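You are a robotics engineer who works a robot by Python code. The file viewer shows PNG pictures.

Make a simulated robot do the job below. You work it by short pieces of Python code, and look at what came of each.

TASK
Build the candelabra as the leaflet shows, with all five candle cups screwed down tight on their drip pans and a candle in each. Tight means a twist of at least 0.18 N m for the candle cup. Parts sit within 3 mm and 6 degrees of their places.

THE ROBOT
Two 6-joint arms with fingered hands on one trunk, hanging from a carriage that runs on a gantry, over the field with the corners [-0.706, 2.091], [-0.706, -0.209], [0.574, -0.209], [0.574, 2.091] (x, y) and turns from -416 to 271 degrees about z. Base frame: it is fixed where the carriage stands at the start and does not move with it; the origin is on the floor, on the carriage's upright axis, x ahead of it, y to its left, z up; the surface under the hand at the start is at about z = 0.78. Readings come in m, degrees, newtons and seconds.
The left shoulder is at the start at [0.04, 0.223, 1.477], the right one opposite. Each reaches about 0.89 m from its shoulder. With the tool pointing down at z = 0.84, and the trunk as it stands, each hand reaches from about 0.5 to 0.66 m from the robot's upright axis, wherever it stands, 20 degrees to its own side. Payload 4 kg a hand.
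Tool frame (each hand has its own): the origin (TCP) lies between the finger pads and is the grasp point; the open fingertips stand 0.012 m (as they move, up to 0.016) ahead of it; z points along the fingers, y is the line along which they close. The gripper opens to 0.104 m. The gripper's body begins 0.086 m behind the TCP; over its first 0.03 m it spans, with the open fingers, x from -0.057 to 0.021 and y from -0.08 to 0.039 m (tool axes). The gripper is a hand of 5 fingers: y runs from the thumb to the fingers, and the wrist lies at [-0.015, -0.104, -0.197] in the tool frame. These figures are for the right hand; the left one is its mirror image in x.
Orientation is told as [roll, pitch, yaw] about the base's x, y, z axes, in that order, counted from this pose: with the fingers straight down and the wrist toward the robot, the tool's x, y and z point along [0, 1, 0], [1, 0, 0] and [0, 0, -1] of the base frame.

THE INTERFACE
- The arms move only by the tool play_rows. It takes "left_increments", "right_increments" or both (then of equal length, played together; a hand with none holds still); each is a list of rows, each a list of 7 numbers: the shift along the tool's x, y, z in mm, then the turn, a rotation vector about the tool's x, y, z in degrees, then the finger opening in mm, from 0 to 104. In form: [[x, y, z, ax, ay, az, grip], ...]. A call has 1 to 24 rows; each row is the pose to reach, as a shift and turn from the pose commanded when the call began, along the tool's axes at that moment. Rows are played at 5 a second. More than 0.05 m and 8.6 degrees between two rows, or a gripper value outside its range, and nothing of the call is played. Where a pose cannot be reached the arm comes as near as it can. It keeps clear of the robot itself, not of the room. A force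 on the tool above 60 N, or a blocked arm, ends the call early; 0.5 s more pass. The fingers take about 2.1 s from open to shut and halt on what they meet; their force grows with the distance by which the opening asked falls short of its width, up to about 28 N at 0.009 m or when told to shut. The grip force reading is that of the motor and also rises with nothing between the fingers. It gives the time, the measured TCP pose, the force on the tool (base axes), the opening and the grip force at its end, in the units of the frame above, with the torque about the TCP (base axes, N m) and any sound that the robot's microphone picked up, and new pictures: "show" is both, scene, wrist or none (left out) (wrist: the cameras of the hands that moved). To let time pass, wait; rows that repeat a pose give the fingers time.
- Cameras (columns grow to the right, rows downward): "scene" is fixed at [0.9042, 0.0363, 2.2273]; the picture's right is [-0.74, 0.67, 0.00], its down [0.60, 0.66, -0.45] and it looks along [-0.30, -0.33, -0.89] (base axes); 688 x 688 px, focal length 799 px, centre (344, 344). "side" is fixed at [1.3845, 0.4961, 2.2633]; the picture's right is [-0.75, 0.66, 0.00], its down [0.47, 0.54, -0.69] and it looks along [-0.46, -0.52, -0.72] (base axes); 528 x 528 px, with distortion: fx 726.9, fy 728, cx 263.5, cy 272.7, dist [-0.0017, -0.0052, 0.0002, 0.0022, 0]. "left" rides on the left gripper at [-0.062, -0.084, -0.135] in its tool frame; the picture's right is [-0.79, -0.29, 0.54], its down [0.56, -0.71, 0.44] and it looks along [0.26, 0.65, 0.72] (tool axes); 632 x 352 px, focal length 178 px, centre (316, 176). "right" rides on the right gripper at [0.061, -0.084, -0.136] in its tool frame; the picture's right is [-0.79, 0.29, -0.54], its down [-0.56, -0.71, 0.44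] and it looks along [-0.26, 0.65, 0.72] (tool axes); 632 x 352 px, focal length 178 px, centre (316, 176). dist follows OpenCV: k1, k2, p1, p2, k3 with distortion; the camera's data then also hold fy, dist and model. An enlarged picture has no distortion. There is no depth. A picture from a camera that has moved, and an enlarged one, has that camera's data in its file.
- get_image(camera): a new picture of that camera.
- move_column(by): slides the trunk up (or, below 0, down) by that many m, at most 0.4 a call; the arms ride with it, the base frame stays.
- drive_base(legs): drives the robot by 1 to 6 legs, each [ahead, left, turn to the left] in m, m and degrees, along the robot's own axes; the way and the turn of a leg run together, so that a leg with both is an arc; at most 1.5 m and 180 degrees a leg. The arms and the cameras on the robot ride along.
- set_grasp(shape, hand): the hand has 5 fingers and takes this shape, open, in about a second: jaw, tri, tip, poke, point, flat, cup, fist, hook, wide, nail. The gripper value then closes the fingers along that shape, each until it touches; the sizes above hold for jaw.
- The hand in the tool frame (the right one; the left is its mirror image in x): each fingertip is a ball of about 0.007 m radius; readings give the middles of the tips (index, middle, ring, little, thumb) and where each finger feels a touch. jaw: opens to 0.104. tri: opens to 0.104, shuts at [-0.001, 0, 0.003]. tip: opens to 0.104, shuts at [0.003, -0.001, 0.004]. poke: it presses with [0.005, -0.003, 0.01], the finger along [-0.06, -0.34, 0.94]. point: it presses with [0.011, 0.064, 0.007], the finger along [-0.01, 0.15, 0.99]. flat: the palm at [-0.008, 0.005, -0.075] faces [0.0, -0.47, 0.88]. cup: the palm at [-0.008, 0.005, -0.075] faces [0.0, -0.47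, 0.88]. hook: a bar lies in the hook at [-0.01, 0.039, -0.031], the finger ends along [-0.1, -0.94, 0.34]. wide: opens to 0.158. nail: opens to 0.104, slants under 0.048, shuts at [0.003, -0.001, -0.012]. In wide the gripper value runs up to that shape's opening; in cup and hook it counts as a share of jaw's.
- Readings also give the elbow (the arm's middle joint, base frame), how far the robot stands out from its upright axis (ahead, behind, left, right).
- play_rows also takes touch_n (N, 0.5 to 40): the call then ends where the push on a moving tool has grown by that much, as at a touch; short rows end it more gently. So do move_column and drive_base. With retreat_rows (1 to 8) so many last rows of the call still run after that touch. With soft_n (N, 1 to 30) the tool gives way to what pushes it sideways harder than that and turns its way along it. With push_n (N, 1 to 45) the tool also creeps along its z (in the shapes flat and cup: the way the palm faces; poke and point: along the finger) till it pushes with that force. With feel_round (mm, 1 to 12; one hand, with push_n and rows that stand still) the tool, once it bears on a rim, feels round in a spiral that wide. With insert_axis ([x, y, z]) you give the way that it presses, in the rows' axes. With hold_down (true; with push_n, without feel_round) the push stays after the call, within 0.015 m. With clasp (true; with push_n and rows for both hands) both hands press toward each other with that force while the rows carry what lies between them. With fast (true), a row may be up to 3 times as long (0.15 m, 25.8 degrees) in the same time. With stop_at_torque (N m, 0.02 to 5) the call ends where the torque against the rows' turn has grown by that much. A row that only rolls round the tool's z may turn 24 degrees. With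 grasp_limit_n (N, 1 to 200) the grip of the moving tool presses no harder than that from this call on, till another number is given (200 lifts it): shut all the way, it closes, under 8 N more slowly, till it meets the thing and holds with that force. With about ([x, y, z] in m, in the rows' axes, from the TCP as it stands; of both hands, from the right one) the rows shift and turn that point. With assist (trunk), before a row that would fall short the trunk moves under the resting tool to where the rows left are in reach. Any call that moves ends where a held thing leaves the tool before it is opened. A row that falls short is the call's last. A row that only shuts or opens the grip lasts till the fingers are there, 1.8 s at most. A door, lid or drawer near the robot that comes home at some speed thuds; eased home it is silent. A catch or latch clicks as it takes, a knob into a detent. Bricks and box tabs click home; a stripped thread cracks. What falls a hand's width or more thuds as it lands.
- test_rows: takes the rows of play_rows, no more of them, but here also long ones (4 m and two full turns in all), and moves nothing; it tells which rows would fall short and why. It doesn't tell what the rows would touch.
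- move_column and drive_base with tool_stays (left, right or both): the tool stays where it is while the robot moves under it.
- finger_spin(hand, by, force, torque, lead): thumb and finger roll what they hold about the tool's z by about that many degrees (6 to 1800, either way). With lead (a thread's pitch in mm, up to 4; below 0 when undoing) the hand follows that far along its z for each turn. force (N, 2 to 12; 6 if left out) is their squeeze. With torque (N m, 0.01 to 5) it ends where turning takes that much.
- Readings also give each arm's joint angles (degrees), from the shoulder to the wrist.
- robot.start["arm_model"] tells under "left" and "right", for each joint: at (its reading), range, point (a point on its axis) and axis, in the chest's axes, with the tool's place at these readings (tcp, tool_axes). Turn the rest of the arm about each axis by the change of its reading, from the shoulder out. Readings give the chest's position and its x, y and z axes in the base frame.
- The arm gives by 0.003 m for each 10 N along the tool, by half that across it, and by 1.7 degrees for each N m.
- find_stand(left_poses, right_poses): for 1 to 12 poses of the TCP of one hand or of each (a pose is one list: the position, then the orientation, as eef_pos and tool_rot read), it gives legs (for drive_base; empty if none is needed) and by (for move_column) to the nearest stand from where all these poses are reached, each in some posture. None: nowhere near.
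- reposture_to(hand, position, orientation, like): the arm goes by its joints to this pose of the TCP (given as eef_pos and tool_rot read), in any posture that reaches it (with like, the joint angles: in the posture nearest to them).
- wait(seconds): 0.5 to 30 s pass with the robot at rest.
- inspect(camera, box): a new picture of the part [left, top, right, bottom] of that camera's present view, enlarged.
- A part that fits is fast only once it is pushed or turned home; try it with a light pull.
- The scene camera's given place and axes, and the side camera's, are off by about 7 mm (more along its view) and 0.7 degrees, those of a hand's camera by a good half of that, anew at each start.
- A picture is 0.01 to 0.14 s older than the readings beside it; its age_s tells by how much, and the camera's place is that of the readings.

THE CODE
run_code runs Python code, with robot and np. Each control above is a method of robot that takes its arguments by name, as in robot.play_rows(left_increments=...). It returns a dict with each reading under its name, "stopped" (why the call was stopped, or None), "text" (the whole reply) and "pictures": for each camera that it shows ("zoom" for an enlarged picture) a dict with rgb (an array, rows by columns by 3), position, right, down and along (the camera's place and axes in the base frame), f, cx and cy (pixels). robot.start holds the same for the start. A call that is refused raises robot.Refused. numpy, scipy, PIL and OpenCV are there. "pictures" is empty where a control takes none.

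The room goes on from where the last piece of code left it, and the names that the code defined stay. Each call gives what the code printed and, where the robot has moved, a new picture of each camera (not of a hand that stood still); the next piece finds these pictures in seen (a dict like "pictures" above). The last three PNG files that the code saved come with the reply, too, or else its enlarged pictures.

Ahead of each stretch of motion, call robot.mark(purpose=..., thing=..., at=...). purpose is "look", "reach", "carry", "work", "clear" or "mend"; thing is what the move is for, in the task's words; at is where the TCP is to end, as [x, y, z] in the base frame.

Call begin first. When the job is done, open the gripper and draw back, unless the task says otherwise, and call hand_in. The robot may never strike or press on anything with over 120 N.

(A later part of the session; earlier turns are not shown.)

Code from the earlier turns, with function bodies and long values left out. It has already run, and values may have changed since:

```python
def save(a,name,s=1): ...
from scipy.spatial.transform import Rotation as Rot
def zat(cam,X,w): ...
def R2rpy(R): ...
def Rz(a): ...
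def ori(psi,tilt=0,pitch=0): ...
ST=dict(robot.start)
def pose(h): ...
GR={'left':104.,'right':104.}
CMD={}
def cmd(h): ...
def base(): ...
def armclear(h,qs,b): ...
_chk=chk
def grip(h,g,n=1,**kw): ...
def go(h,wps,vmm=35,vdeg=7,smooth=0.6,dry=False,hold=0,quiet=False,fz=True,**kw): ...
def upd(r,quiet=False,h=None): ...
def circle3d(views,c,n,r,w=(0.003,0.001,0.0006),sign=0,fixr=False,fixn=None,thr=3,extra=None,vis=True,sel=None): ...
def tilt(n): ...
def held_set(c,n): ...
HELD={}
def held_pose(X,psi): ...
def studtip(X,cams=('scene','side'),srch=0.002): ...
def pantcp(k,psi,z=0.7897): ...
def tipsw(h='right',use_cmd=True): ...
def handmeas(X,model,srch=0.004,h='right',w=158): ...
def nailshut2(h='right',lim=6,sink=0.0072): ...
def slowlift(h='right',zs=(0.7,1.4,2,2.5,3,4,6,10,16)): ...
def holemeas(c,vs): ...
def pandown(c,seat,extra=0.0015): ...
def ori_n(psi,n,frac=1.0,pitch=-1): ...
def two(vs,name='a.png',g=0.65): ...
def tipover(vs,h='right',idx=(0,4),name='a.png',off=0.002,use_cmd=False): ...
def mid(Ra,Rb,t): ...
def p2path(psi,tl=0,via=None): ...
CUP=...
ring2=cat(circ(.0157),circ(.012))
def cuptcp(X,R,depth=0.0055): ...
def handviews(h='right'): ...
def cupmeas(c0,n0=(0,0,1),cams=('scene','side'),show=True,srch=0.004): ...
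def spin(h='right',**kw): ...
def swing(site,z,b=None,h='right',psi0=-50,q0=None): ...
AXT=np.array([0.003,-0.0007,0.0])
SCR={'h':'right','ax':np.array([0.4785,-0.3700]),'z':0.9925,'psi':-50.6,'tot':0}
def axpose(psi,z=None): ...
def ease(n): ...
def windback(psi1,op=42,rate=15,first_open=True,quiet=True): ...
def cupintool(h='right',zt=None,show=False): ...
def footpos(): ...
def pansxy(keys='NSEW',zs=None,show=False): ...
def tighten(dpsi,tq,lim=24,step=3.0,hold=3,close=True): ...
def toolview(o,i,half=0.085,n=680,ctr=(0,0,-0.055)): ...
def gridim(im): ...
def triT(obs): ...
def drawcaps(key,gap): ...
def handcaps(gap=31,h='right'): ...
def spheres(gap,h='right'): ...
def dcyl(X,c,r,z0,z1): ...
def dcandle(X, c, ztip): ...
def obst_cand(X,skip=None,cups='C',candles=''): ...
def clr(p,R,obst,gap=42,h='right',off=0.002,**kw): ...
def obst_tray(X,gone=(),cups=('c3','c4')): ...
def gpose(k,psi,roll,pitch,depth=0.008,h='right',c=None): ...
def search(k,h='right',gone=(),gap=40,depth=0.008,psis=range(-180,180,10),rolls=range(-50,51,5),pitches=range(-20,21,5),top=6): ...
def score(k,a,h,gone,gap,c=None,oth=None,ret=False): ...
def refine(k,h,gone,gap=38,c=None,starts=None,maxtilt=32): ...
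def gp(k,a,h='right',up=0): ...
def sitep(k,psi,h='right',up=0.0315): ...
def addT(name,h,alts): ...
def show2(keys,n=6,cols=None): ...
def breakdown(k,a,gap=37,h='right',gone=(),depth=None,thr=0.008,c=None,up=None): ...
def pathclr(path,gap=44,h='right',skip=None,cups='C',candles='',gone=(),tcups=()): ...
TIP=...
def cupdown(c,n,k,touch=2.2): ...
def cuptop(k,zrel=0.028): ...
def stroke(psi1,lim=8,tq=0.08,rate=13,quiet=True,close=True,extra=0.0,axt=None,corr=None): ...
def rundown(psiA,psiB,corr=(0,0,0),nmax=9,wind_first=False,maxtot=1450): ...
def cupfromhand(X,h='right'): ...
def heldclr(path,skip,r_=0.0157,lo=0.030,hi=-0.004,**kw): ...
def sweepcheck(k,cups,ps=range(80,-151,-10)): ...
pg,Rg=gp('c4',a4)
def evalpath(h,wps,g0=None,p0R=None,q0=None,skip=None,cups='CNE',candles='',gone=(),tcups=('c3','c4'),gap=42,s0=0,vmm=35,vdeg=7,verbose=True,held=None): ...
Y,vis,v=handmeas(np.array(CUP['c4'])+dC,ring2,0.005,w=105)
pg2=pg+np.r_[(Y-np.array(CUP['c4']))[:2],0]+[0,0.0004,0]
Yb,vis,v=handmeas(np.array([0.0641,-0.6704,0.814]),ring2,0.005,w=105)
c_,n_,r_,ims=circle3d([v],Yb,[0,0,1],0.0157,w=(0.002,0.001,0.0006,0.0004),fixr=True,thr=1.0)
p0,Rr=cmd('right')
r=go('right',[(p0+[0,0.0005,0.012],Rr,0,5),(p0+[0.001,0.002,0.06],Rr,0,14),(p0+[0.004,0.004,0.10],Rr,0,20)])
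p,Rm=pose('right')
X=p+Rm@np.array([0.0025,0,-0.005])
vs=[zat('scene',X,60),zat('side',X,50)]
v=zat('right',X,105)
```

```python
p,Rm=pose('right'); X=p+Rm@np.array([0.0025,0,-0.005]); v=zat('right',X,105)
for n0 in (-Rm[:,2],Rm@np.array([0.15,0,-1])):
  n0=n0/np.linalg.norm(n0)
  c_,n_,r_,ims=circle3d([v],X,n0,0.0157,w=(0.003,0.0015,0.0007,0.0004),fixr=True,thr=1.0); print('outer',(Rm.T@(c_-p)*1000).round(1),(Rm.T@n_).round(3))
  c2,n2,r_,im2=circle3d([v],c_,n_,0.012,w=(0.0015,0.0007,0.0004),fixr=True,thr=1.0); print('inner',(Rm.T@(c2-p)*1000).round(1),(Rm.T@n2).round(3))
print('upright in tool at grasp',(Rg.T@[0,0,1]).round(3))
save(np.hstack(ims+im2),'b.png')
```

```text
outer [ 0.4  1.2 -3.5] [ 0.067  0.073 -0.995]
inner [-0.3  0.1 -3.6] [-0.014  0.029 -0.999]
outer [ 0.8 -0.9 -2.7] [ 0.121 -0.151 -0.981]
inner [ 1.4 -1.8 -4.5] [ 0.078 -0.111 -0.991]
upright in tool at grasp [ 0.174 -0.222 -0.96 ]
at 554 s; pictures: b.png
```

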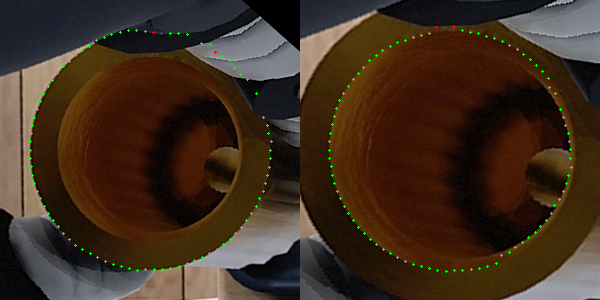

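```python
n=np.array([0.06,-0.02,-1]); HELD.update(c=np.array([0.002,-0.0007,-0.0045]),n=n/np.linalg.norm(n))
pt,Rt=held_pose(TIP['W']+[0,0,0.044],-45); p0,Rr=cmd('right'); print(pt,R2rpy(Rt))
for w1,t1,w2,t2 in [((0.13,-0.65,0.94),0.12,(0.29,-0.50,0.95),0.62),((0.14,-0.655,0.935),0.2,(0.29,-0.52,0.945),0.65)]:
    wps=[(np.array(w1),mid(Rr,Rt,t1),0),(np.array(w2),mid(Rr,Rt,t2),0),(pt+[-0.015,-0.008,0.012],Rt,0),(pt,Rt,0,10)]
    o,path,qs=evalpath('right',wps,0,skip='W',gap=26,tcups=('c3',)); heldclr(path,'W',cups='CNE')
    Xb=np.array([p+R@np.array([0.002,0,0.03]) for p,R,g in path]); print(min((v.min()-0.0157,k) for k,v in obst_tray(Xb,(),('c3',)).items()))
sweepcheck('W','CNE')
```

```text
[ 0.3805 -0.3858  0.9367] [  3.4336   1.1437 -44.9657]
{'n': 21, 'm': -99, 'step': np.float64(5.3), 'travel': 230, 'cand': (np.float64(39.4), 'panC', 'iProx'), 'tray': (np.float64(15.3), 'wall', 'iProx'), 'arm': {'wall': 0.05, 'leaf': 0.148, 'cand': 0.099}}
 held thing clearance 58.7 panC
(np.float64(0.010646927993294013), 'red')
{'n': 20, 'm': 23, 'step': np.float64(9.6), 'travel': 282, 'cand': (np.float64(39.4), 'panC', 'iProx'), 'tray': (np.float64(12.7), 'wall', 'iProx'), 'arm': {'wall': 0.049, 'leaf': 0.141, 'cand': 0.058}}
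 held thing clearance 58.7 panC
(np.float64(0.011278364624126715), 'red')
W yaw:(joint margin, hand clearance, arm over candelabra, arm to wall/leaflet) {80: (6, 7, 27, 122), 70: (13, 9, 33, 123), 60: (21, 14, 38, 128), 50: (29, 19, 39, 133), 40: (37, 22, 39, 145), 30: (37, 25, 41, 152), 20: (34, 25, 44, 165), 10: (31, 24, 47, 170), 0: (29, 22, 47, 182), -10: (28, 23, 46, 192), -20: (27, 26, 47, 204), -30: (27, 30, 45, 215), -40: (28, 35, 44, 227), -50: (29, 41, 43, 235), -60: (30, 47, 37, 245), -70: (28, 53, 34, 251), -80: (26, 58, 27, 255), -90: (23, 57, 26, 258), -100: (22, 52, 22, 262), -110: (20, 46, 25, 264), -120: (14, 40, 21, 259), -130: (8, 34, 25, 257), -140: (3, 28, 23, 247), -150: (-99, 23, 25, 243)}
at 554 s; pictures: none, as the robot has not moved
```

```python
wps=[(np.array((0.15,-0.655,0.942)),mid(Rr,Rt,0.24),0),(np.array((0.29,-0.53,0.953)),mid(Rr,Rt,0.66),0),(pt+[-0.015,-0.008,0.012],Rt,0),(pt,Rt,0,10)]
o,path,qs=evalpath('right',wps,0,skip='W',gap=26,tcups=('c3',))
Xb=np.array([p+R@np.array([0.002,0,0.03]) for p,R,g in path]); print(min((v.min()-0.0157,k) for k,v in obst_tray(Xb,(),('c3',)).items()))
assert o['m']>5
r=go('right',wps)
p,Rm=cmd('right'); c,n,vs=cupmeas(p+Rm@HELD['c'])
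```

```text
{'n': 20, 'm': 23, 'step': np.float64(10.0), 'travel': 293, 'cand': (np.float64(39.4), 'panC', 'iProx'), 'tray': (np.float64(11.4), 'wall', 'iProx'), 'arm': {'wall': 0.049, 'leaf': 0.139, 'cand': 0.058}}
(np.float64(0.016504693254504488), 'w2')
t 558.2 stop: None base [  0.167   0.12  -24.979   1.398]
  right [0.3802, -0.3847, 0.9368] [3.3, 1.0, -45.2] F [0.5, 0.0, -1.5] M [0.0, -0.01, 0.01] gap 0.0246 10.0 q [-13.8, 19.6, 0.0, 118.2, 4.0, -70.0, 31.8]
  extra {'right_touch': [[0.0048, 0.0127, 0.0042], None, None, None, [-0.0016, -0.0166, 0.0018]]}
  cmd [ 0.3804 -0.3855  0.9367]
 cup tri [ 0.3795 -0.3848  0.9407] [0.2 0.2] outer [ 0.3803 -0.3842  0.9425] (7.2, 121) inner [ 0.3797 -0.3847  0.9413] (5.6, 130)
at 558 s; pictures: scene, right, side, b.png, a.png
```

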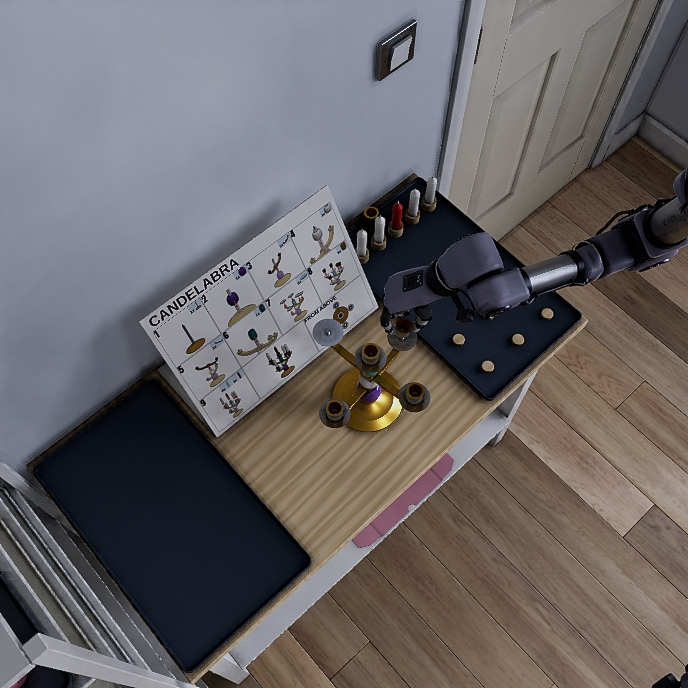

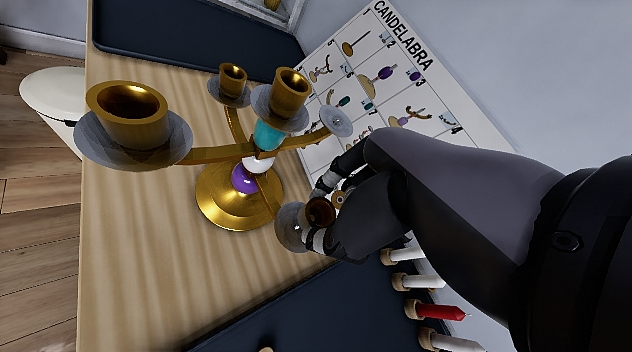

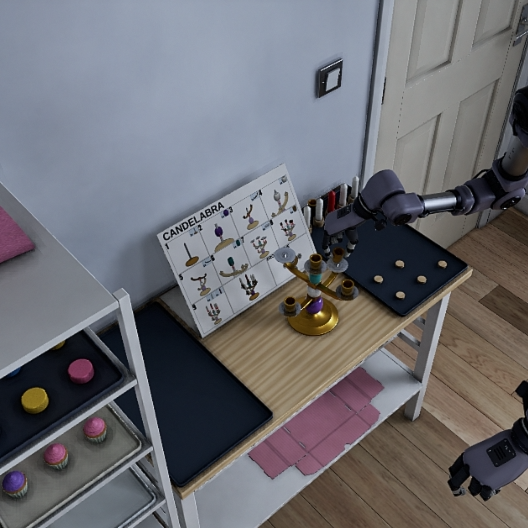

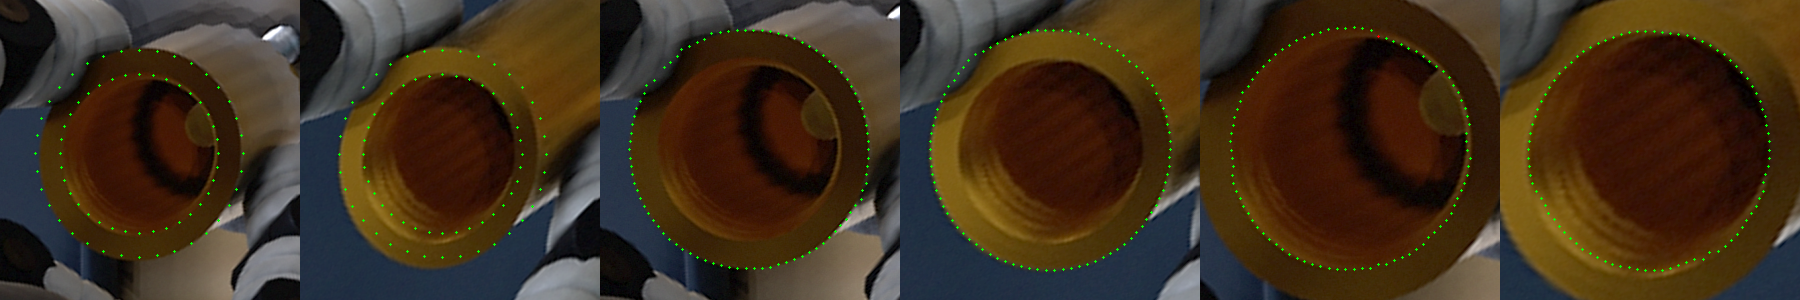

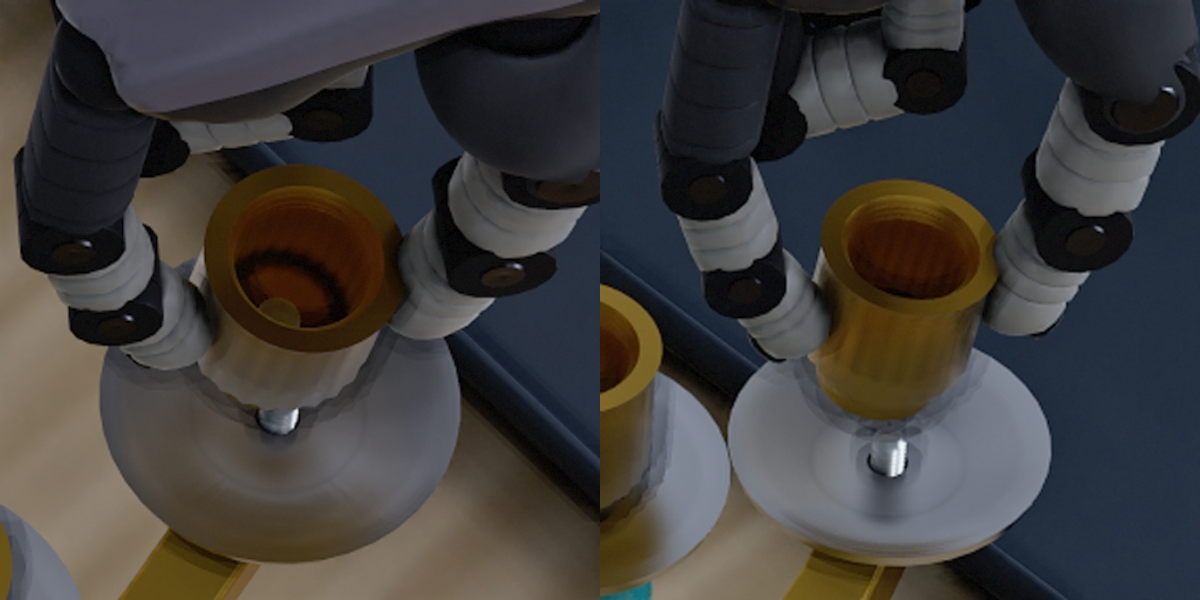

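```python
c=np.array([0.3798,-0.3846,0.9412]); held_set(c,n); print(HELD)
pt,Rt=held_pose(TIP['W']+[0,0,0.038],-45); print(R2rpy(Rt))
r=go('right',[(pt,Rt,0,5)],vdeg=3,smooth=0.4)
p,Rm=cmd('right'); c,n,vs=cupmeas(p+Rm@HELD['c'])
```

```text
{'c': array([ 0.0005, -0.0012, -0.0045]), 'n': array([ 0.079 , -0.129 , -0.9885])}
[  4.5708   7.411  -44.7038]
t 559.5 stop: None base [  0.167   0.12  -24.979   1.398]
  right [0.3828, -0.385, 0.9305] [4.5, 7.4, -44.8] F [-0.5, -0.2, -0.7] M [0.0, -0.01, 0.02] gap 0.0246 9.8 q [-10.1, 21.1, 0.0, 115.9, 10.3, -76.3, 30.9]
  extra {'right_touch': [[0.0048, 0.0129, 0.0035], None, None, None, [-0.0005, -0.0159, 0.0016]]}
  cmd [ 0.3819 -0.3847  0.9307]
 cup tri [ 0.3832 -0.3836  0.9364] [0.16 0.16] outer [ 0.3831 -0.3836  0.9361] (0.9, 82) inner [ 0.3831 -0.3837  0.9362] (1.8, 81)
at 559 s; pictures: scene, right, side, b.png, a.png
```

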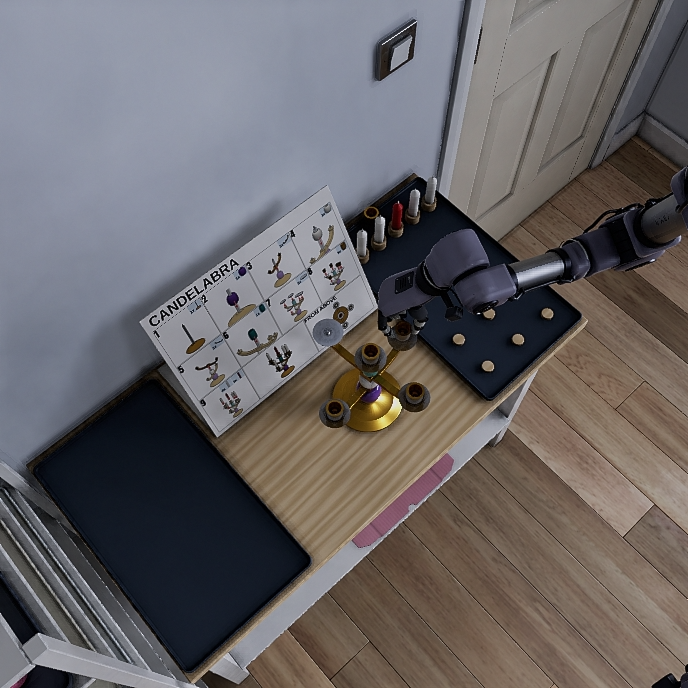

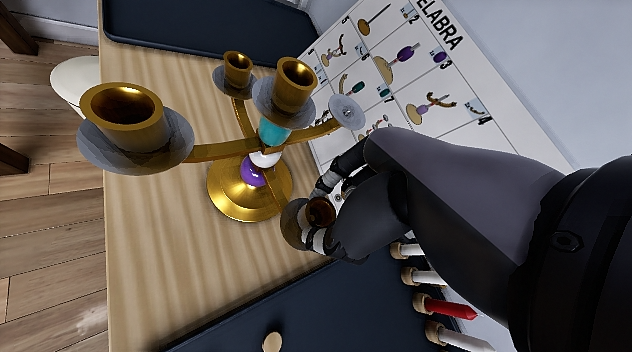

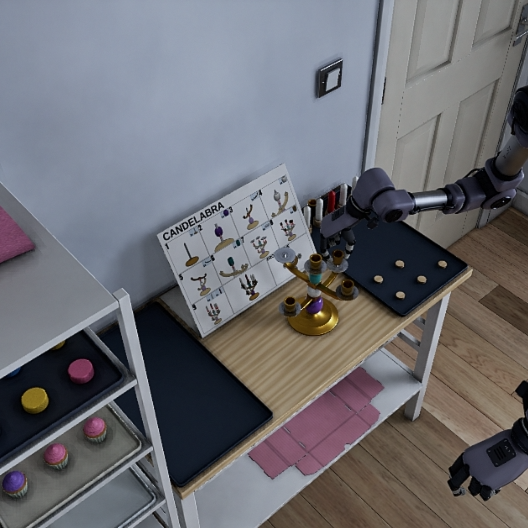

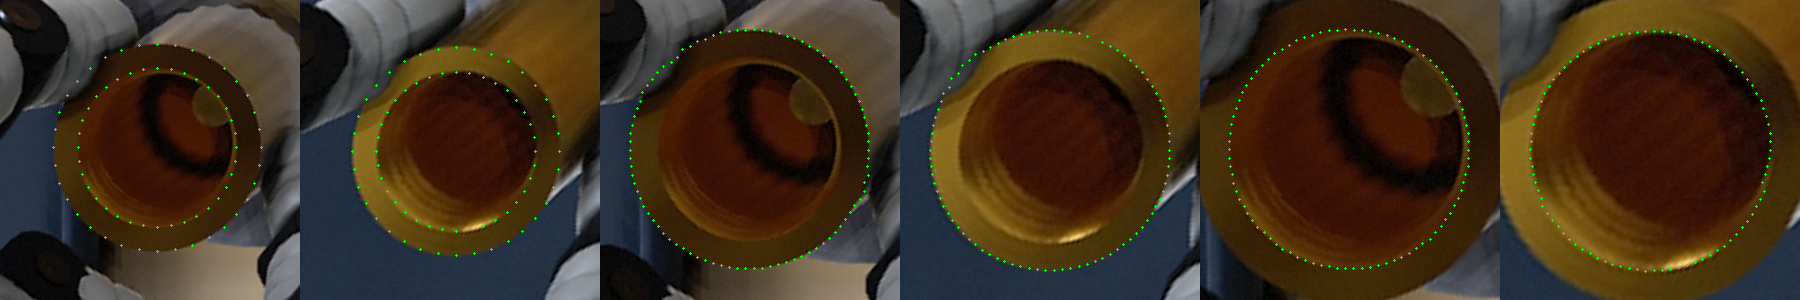

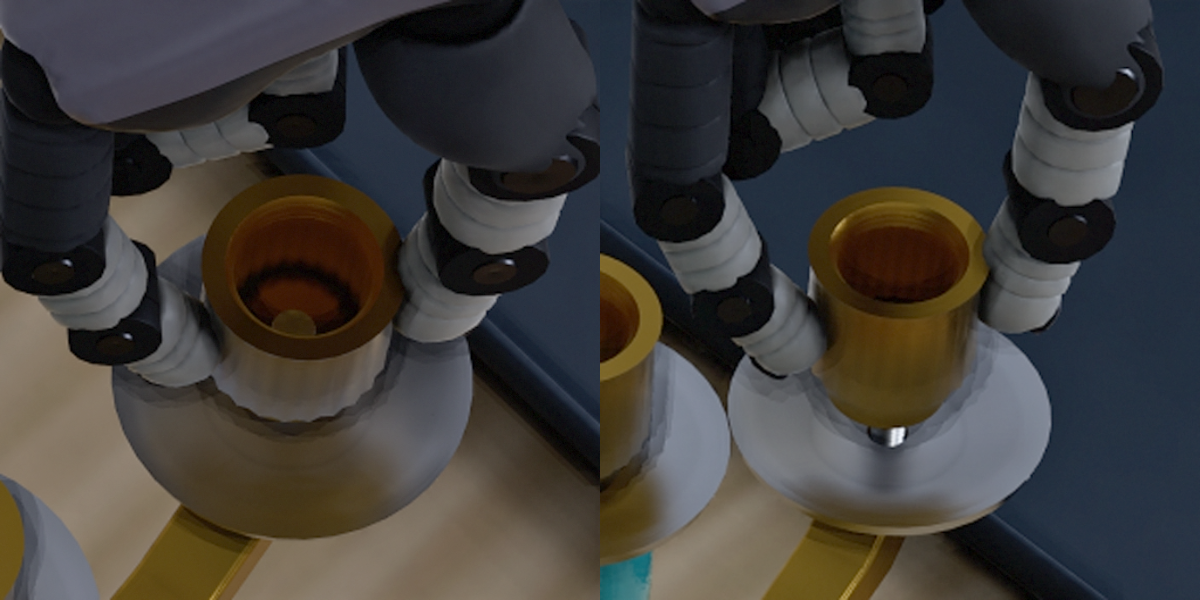

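```python
r,c,n=cupdown(c,n,'W')
```

```text
trim [-1.9 -0.2  0. ] down -10.2
t 561.3 stop: stopped in row 7 (right hand): the force on the tool changed by as much as was asked; the commanded pose now lies on the row's line, as far along as the tool got base [  0.167   0.12  -24.979   1.398]
  right [0.3813, -0.3856, 0.9215] [4.5, 7.4, -44.8] F [1.4, -0.5, -1.1] M [0.02, 0.0, 0.05] gap 0.0247 9.9 q [-10.6, 20.6, 0.0, 114.7, 9.9, -74.5, 30.5]
  extra {'right_touch': [[0.005, 0.0142, 0.0036], None, None, None, [-0.0014, -0.0155, 0.002]]}
  cmd [ 0.38   -0.3849  0.9215]
 cup tri [ 0.3813 -0.384   0.9263] [0.12 0.12] outer [ 0.3813 -0.384   0.9263] (0.7, -137) inner [ 0.3813 -0.384   0.9264] (0.5, 130)
 top over stud tip 29.0 mm (28.9 when on the thread) off axis [-0.   0.1]
at 561 s; pictures: scene, right, side, b.png, a.png
```

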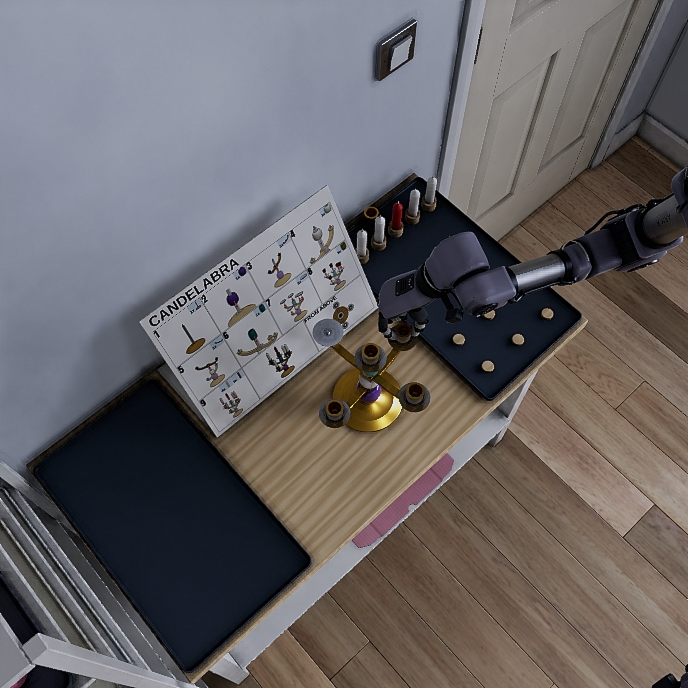

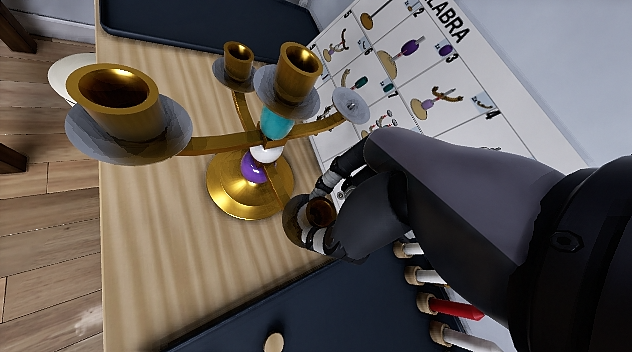

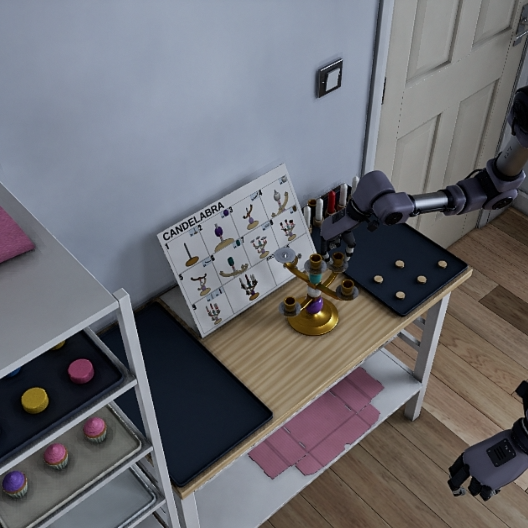

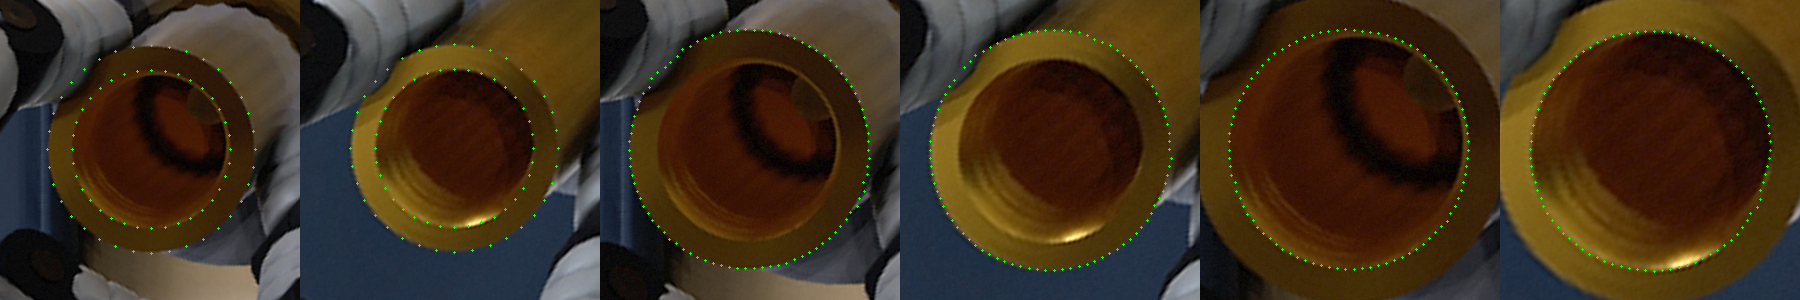

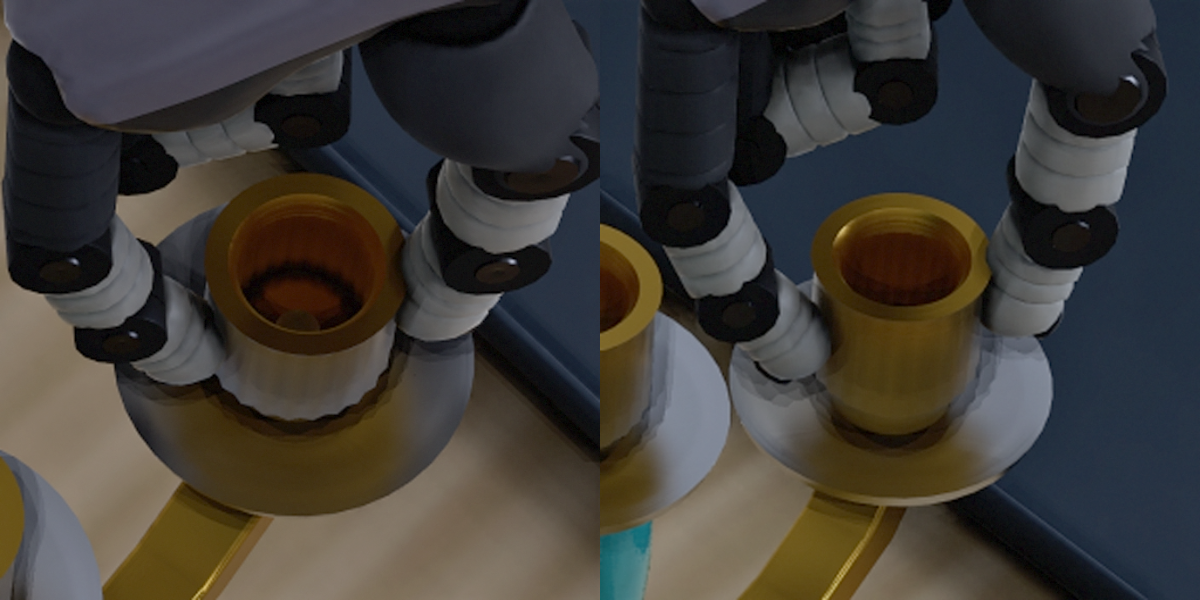

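```python
held_set(c,n); p0,Rr=cmd('right'); a_=HELD['c'].copy(); print(a_)
# check the tilted first stroke
pth=[(p0+Rr@a_-Rz(-d)@Rr@a_,Rz(-d)@Rr,0) for d in range(0,71,10)]
ms,qs,el=_chk('right',pth,base(),None,False); print(ms,armclear('right',qs,base())); pathclr(pth,26,skip='W',cups='CNE')
assert min(ms)>4
SCR.update(ax=(p0+Rr@a_)[:2],z=c[2]-0.0033,psi=float(R2rpy(Rr)[2]),tot=0)
robot.mark(purpose='work',thing='candle cup',at=p0.tolist())
r=stroke(-112,lim=10,close=False,extra=0.5,axt=a_,rate=6)
print(cuptop('W',0.0289) if False else '')
```

```text
[ 0.0018 -0.0003 -0.0047]
[28, 29, 30, 31, 28, 24, 20, 16] {'wall': 0.289, 'shelf': 0.591, 'leaf': 0.216, 'cand': 0.034, 'table': 0.212}
 model clearance: candelabra 39.7 ('panC', 'iProx') tray 124.1 ('tray', 'iDist')
  turned 67.3 total 67 F [-0.8, -0.8, -0.4] M [0.01, -0.03, 0.02] 10.3 

at 564 s; pictures: scene, right, side
```

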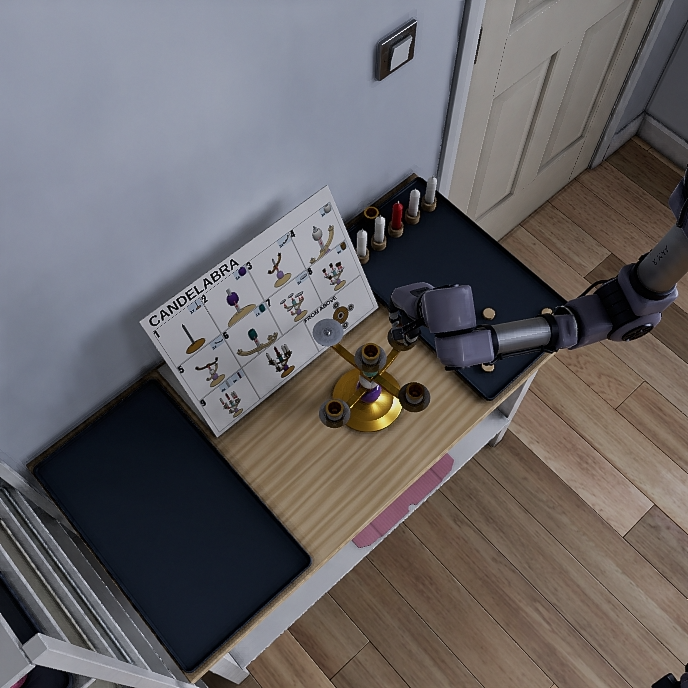

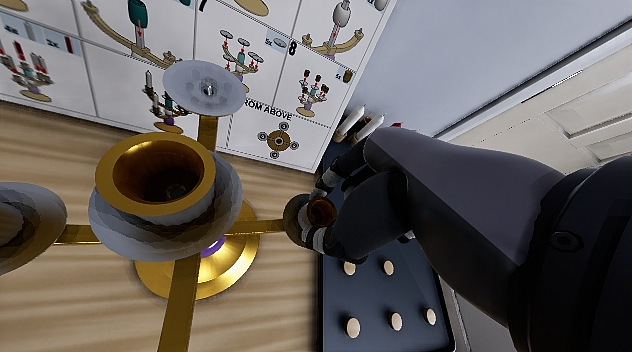

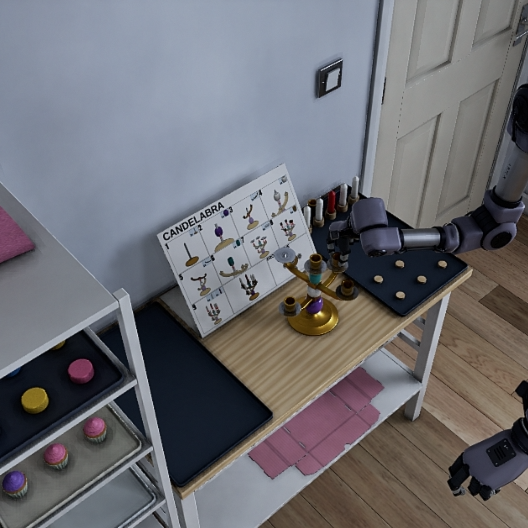

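```python
def windback2(psi1,op=42,n1=7,d1=42,rate=14):
    h=SCR['h']; p0,Rr=cmd(h); psi0=SCR['psi']; d=psi1-psi0
    p1,R1=axpose(psi1); pa,Ra=axpose(psi0); ax0=p0+Rr@AXT; ax1=p1+R1@AXT; E=Rot.from_matrix(Rr@Ra.T).as_rotvec()
    n2=int(np.ceil((d-d1)/rate))+1; st=np.r_[10,np.ones(n2-3)*14,11,5]; st=st/st.sum()*(d-d1)
    s1=np.r_[3,np.ones(n1-1)*7]; s1=s1/s1.sum()*d1
    ang=np.cumsum(np.r_[s1,st]); tt=np.r_[np.arange(1,n1+1)/n1,np.ones(len(st))]
    rows=[[0,0,0,0,0,0,op]]
    for a,t in zip(ang,tt):
        R=Rot.from_rotvec(E*(1-t)).as_matrix()@ori(psi0+a); sh=Rr.T@((ax1-ax0)*t)*1000; rv=Rot.from_matrix(Rr.T@R).as_rotvec(degrees=True)
        rows.append([*map(float,sh),*map(float,rv),float(op)])
    print(len(rows),np.degrees(np.linalg.norm(E)).round(1),((ax1-ax0)*1000).round(1))
    r=robot.play_rows(**{h+'_increments':rows},about=AXT.tolist(),grasp_limit_n=200); GR[h]=op; CMD[h]=(p1,R1); SCR['psi']=psi1; upd(r,False,h); return r
r=windback2(50)
Y,ims=cuptop('W'); p,Rm=pose('right'); print((Rm.T@(Y-p)*1000).round(1)); a1,a2,vis,v=cupfromhand(Y); save(np.hstack(ims+[vis]),'b.png')
```

```text
18 8.7 [-1.8 -0.3  1.7]
t 569.1 stop: None base [  0.167   0.12  -24.979   1.398]
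  right [0.3837, -0.3868, 0.9244] [0.0, -0.1, 49.9] F [0.1, 0.1, 0.1] M [-0.01, 0.03, 0.04] gap 0.0426 0.2 q [1.7, 38.0, 0.0, 99.5, 73.0, -85.1, -67.7]
 cup W [ 0.3858 -0.3781  0.9328] over tip 35.5 [np.float64(1.0), np.float64(0.9)] [3.65 3.65]
[ 4.   8.  -8.4]
 cup in tool: hand cam [ 3.9 -0.  -8.4] score 1.3 3d [  6.8  -2.8 -12.7] | by command [  3.4   6.8 -10. ]
at 569 s; pictures: scene, right, side, b.png
```

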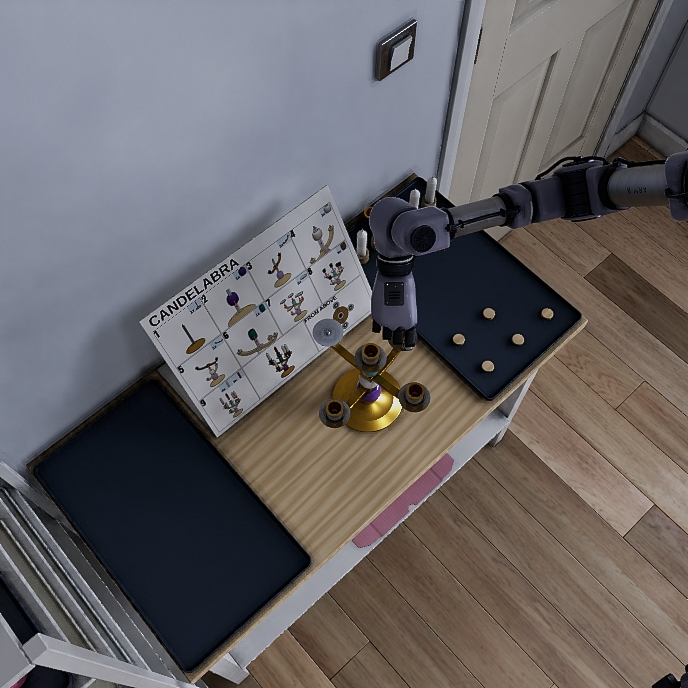

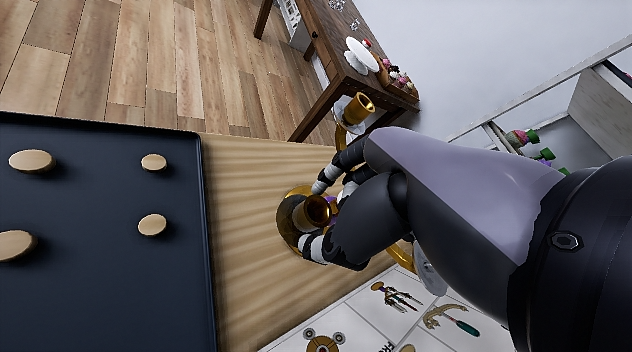

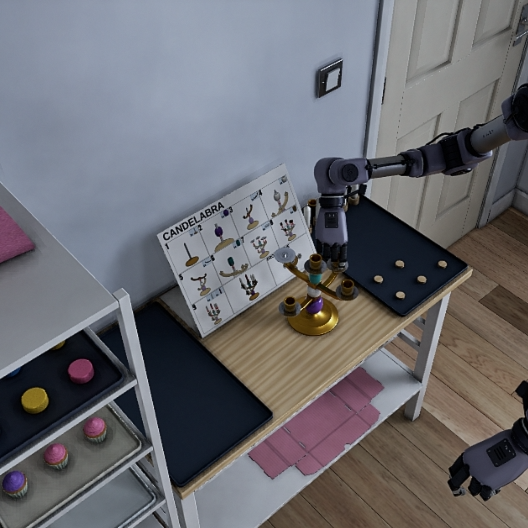

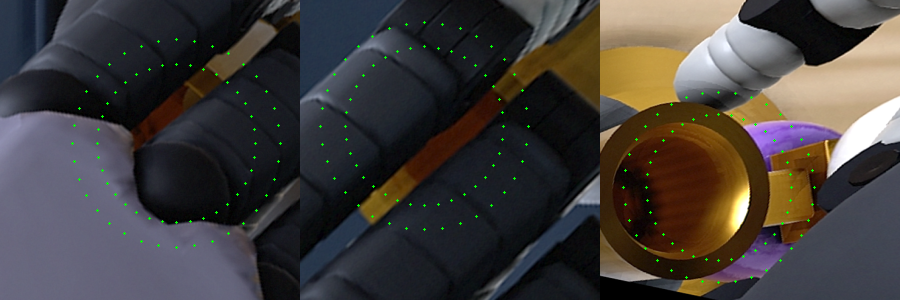

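```python
a1,a2,vis,v=cupfromhand(TIP['W']+[0,0,0.0287]); save(vis,'b.png'); print(SCR)
```

```text
cup in tool: hand cam [ 5.1 -0.  -1.6] score 3.2 3d [ 4.4  1.  -0. ] | by command [ 2.9 -0.7 -3.2]
{'h': 'right', 'ax': array([ 0.3813, -0.384 ]), 'z': np.float64(0.9228326190129992), 'psi': 50, 'tot': 67.27693986405771, 'corr': array([-1.665,  0.105,  0.3  ])}
at 569 s; pictures: b.png
```

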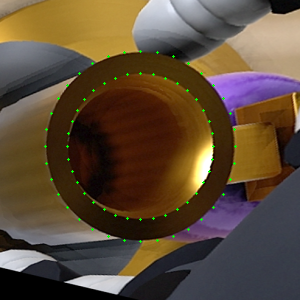

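```python
r=rundown(50,-120,corr=(0,0,-0.8),nmax=3)
```

```text
turned 170 total 237 F [-4.1, 2.9, 2.5] M [0.01, 0.0, 0.04] 7.6 
  turned 170 total 407 F [-1.3, 1.0, 0.1] M [-0.01, -0.03, 0.06] 7.7 
  turned 170 total 577 F [-1.5, -0.2, 2.2] M [0.01, -0.02, 0.02] 7.9 
 corr [-1.03  0.55 -0.08]
at 591 s; pictures: scene, right, side
```

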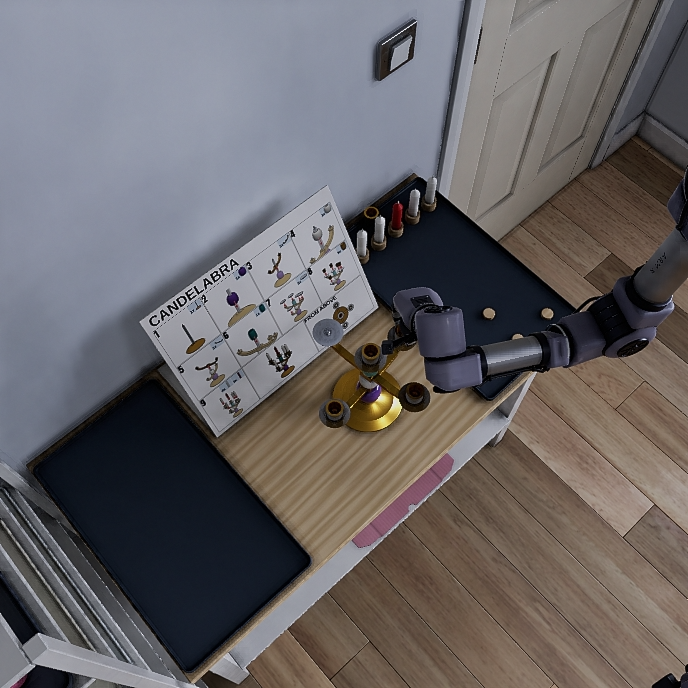

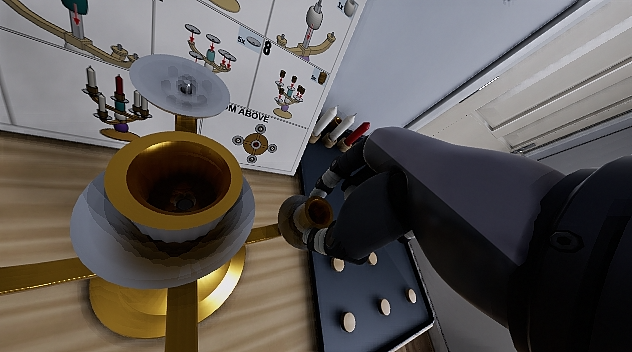

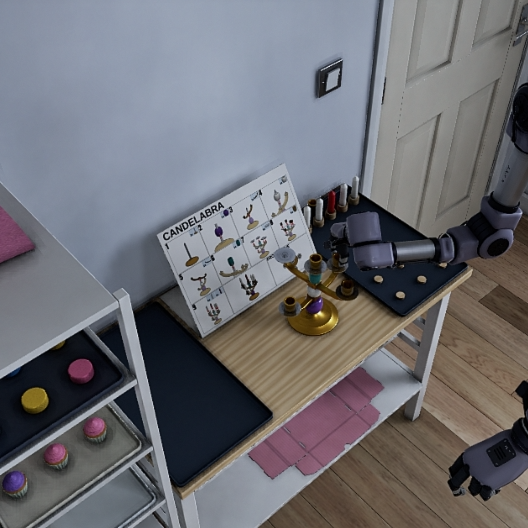

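```python
r=rundown(50,-120,corr=SCR['corr'],nmax=5,wind_first=True); print(SCR)
Y,ims=cuptop('W',0.0258); save(np.hstack(ims),'b.png')
```

```text
turned 170 total 747 F [-0.8, -0.5, 0.1] M [-0.01, -0.02, 0.02] 4.0 
  turned 170 total 917 F [-0.5, 3.1, -0.6] M [-0.02, 0.0, 0.01] 8.3 
  turned 170 total 1087 F [-1.0, 0.1, 1.0] M [0.02, 0.03, 0.05] 3.3 
  turned 97.8 total 1185 F [-4.2, -4.8, 1.3] M [0.0, 0.08, 0.0] 8.0 stopped in row 11 (right hand): the torque grew by the amount asked; the commanded pose is now the measured one
 corr [-1.38  0.96 -0.01]
{'h': 'right', 'ax': array([ 0.3813, -0.384 ]), 'z': np.float64(0.9197276190129993), 'psi': -47.79999999999999, 'tot': 1185.0769398640575, 'corr': array([-1.38 ,  0.96 , -0.005])}
 cup W [ 0.3813 -0.3844  0.9233] over tip 26.0 [np.float64(2.4), np.float64(2.6)] [0.16 0.16]
at 624 s; pictures: scene, right, side, b.png
```

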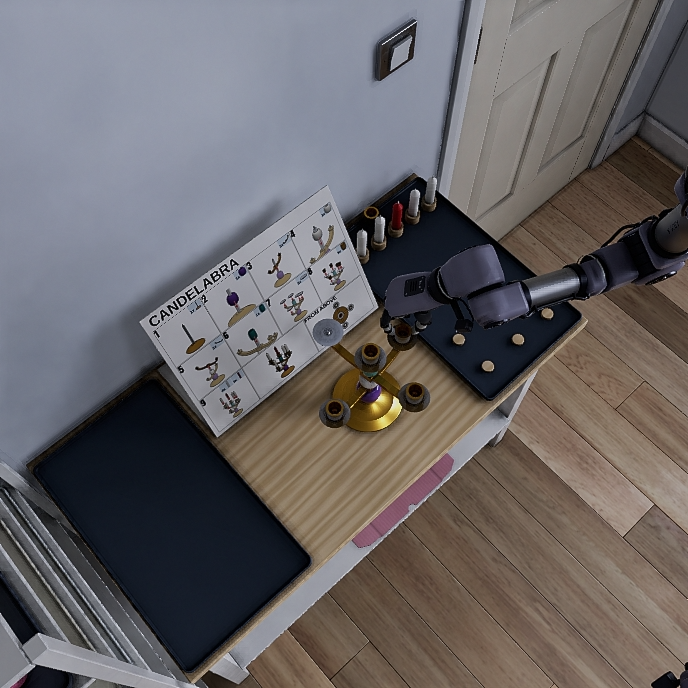

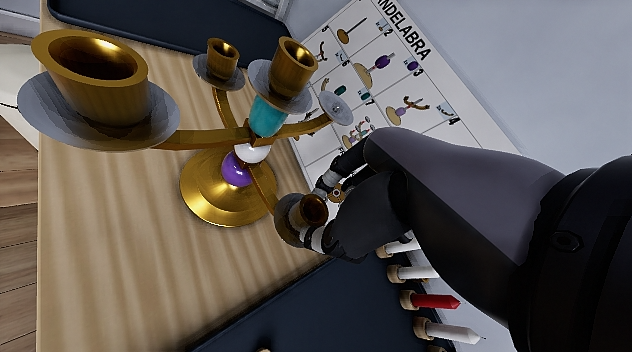

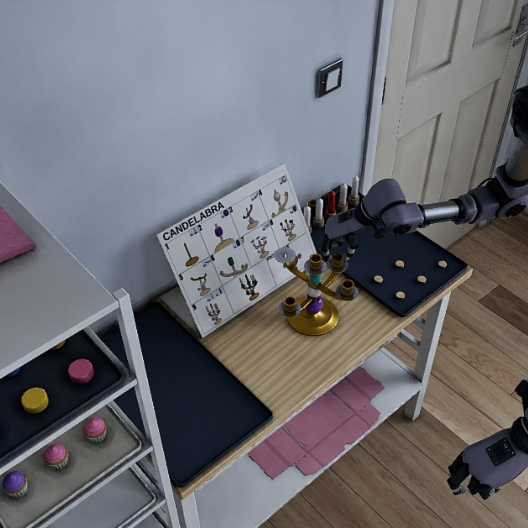

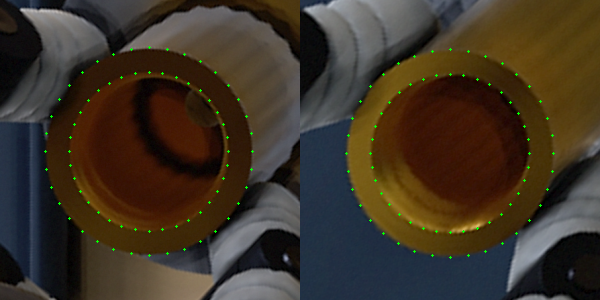

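```python
p,Rm=pose('right'); print(p,R2rpy(Rm),ST['right_fingertips'],ST.get('right_touch'),ST['right_finger_gap'])
print('cup in tool by fixed cams',(Rm.T@(Y-p)*1000).round(1)); a1,a2,vis,v=cupfromhand(Y)
print(axpose(SCR['psi'])[0])
two([zat('scene',Y,50),zat('side',Y,40)]); save(255*(zat('right',Y,105)['rgb']/255.)**0.6,'c.png')
```

```text
[ 0.3779 -0.3889  0.921 ] [  0.4  -0.4 -47.8] [[0.0068, 0.0189, 0.0042], [-0.0105, -0.0035, -0.0585], [-0.0272, -0.0044, -0.0659], [-0.0432, -0.007, -0.0712], [0.0007, -0.021, 0.0039]] [[0.0068, 0.0129, 0.0049], None, None, None, [0.0029, -0.0166, 0.0029]] 0.0245
cup in tool by fixed cams [ 5.6 -1.  -2.2]
 cup in tool: hand cam [ 7.5 -3.4 -2.2] score 2.5 3d [ 6.2 -1.5  0.3] | by command [ 5.6 -1.  -2.2]
[ 0.3795 -0.3866  0.9197]
at 624 s; pictures: a.png, c.png
```

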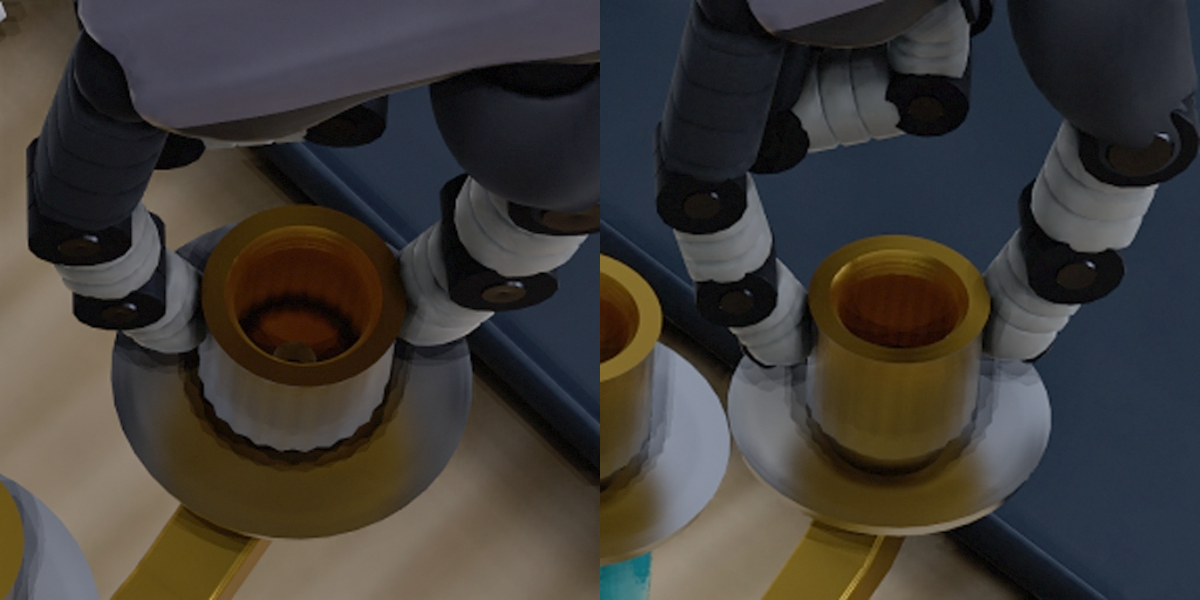

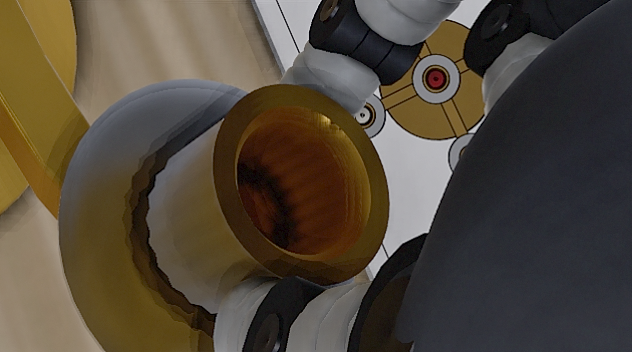

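```python
p,Rm=pose('right')
r=robot.play_rows(right_increments=[[0,0,0,0,0,0,40],[1.6,0,0.6,0,0,0,40],[2.9,-0.3,1.0,0,0,0,40]],grasp_limit_n=200); GR['right']=40; CMD.pop('right',None); upd(r,h='right')
p,Rm=pose('right'); Y,ims=cuptop('W',0.0258); print('cup in tool',(Rm.T@(Y-p)*1000).round(1))
```

```text
t 626.7 stop: None base [  0.168   0.121 -24.979   1.4  ]
  right [0.3806, -0.385, 0.9185] [0.4, -0.4, -47.8] F [-0.5, 1.0, -0.2] M [0.01, 0.01, -0.01] gap 0.0403 0.1 q [-13.2, 14.3, 0.0, 114.7, -4.0, -67.8, 30.9]
 cup W [ 0.3813 -0.3842  0.9234] over tip 26.1 [np.float64(2.4), np.float64(2.8)] [0.15 0.15]
cup in tool [ 1.1 -0.1 -4.9]
at 627 s; pictures: scene, right, side, 1485_zoom.png, 1487_zoom.png
```

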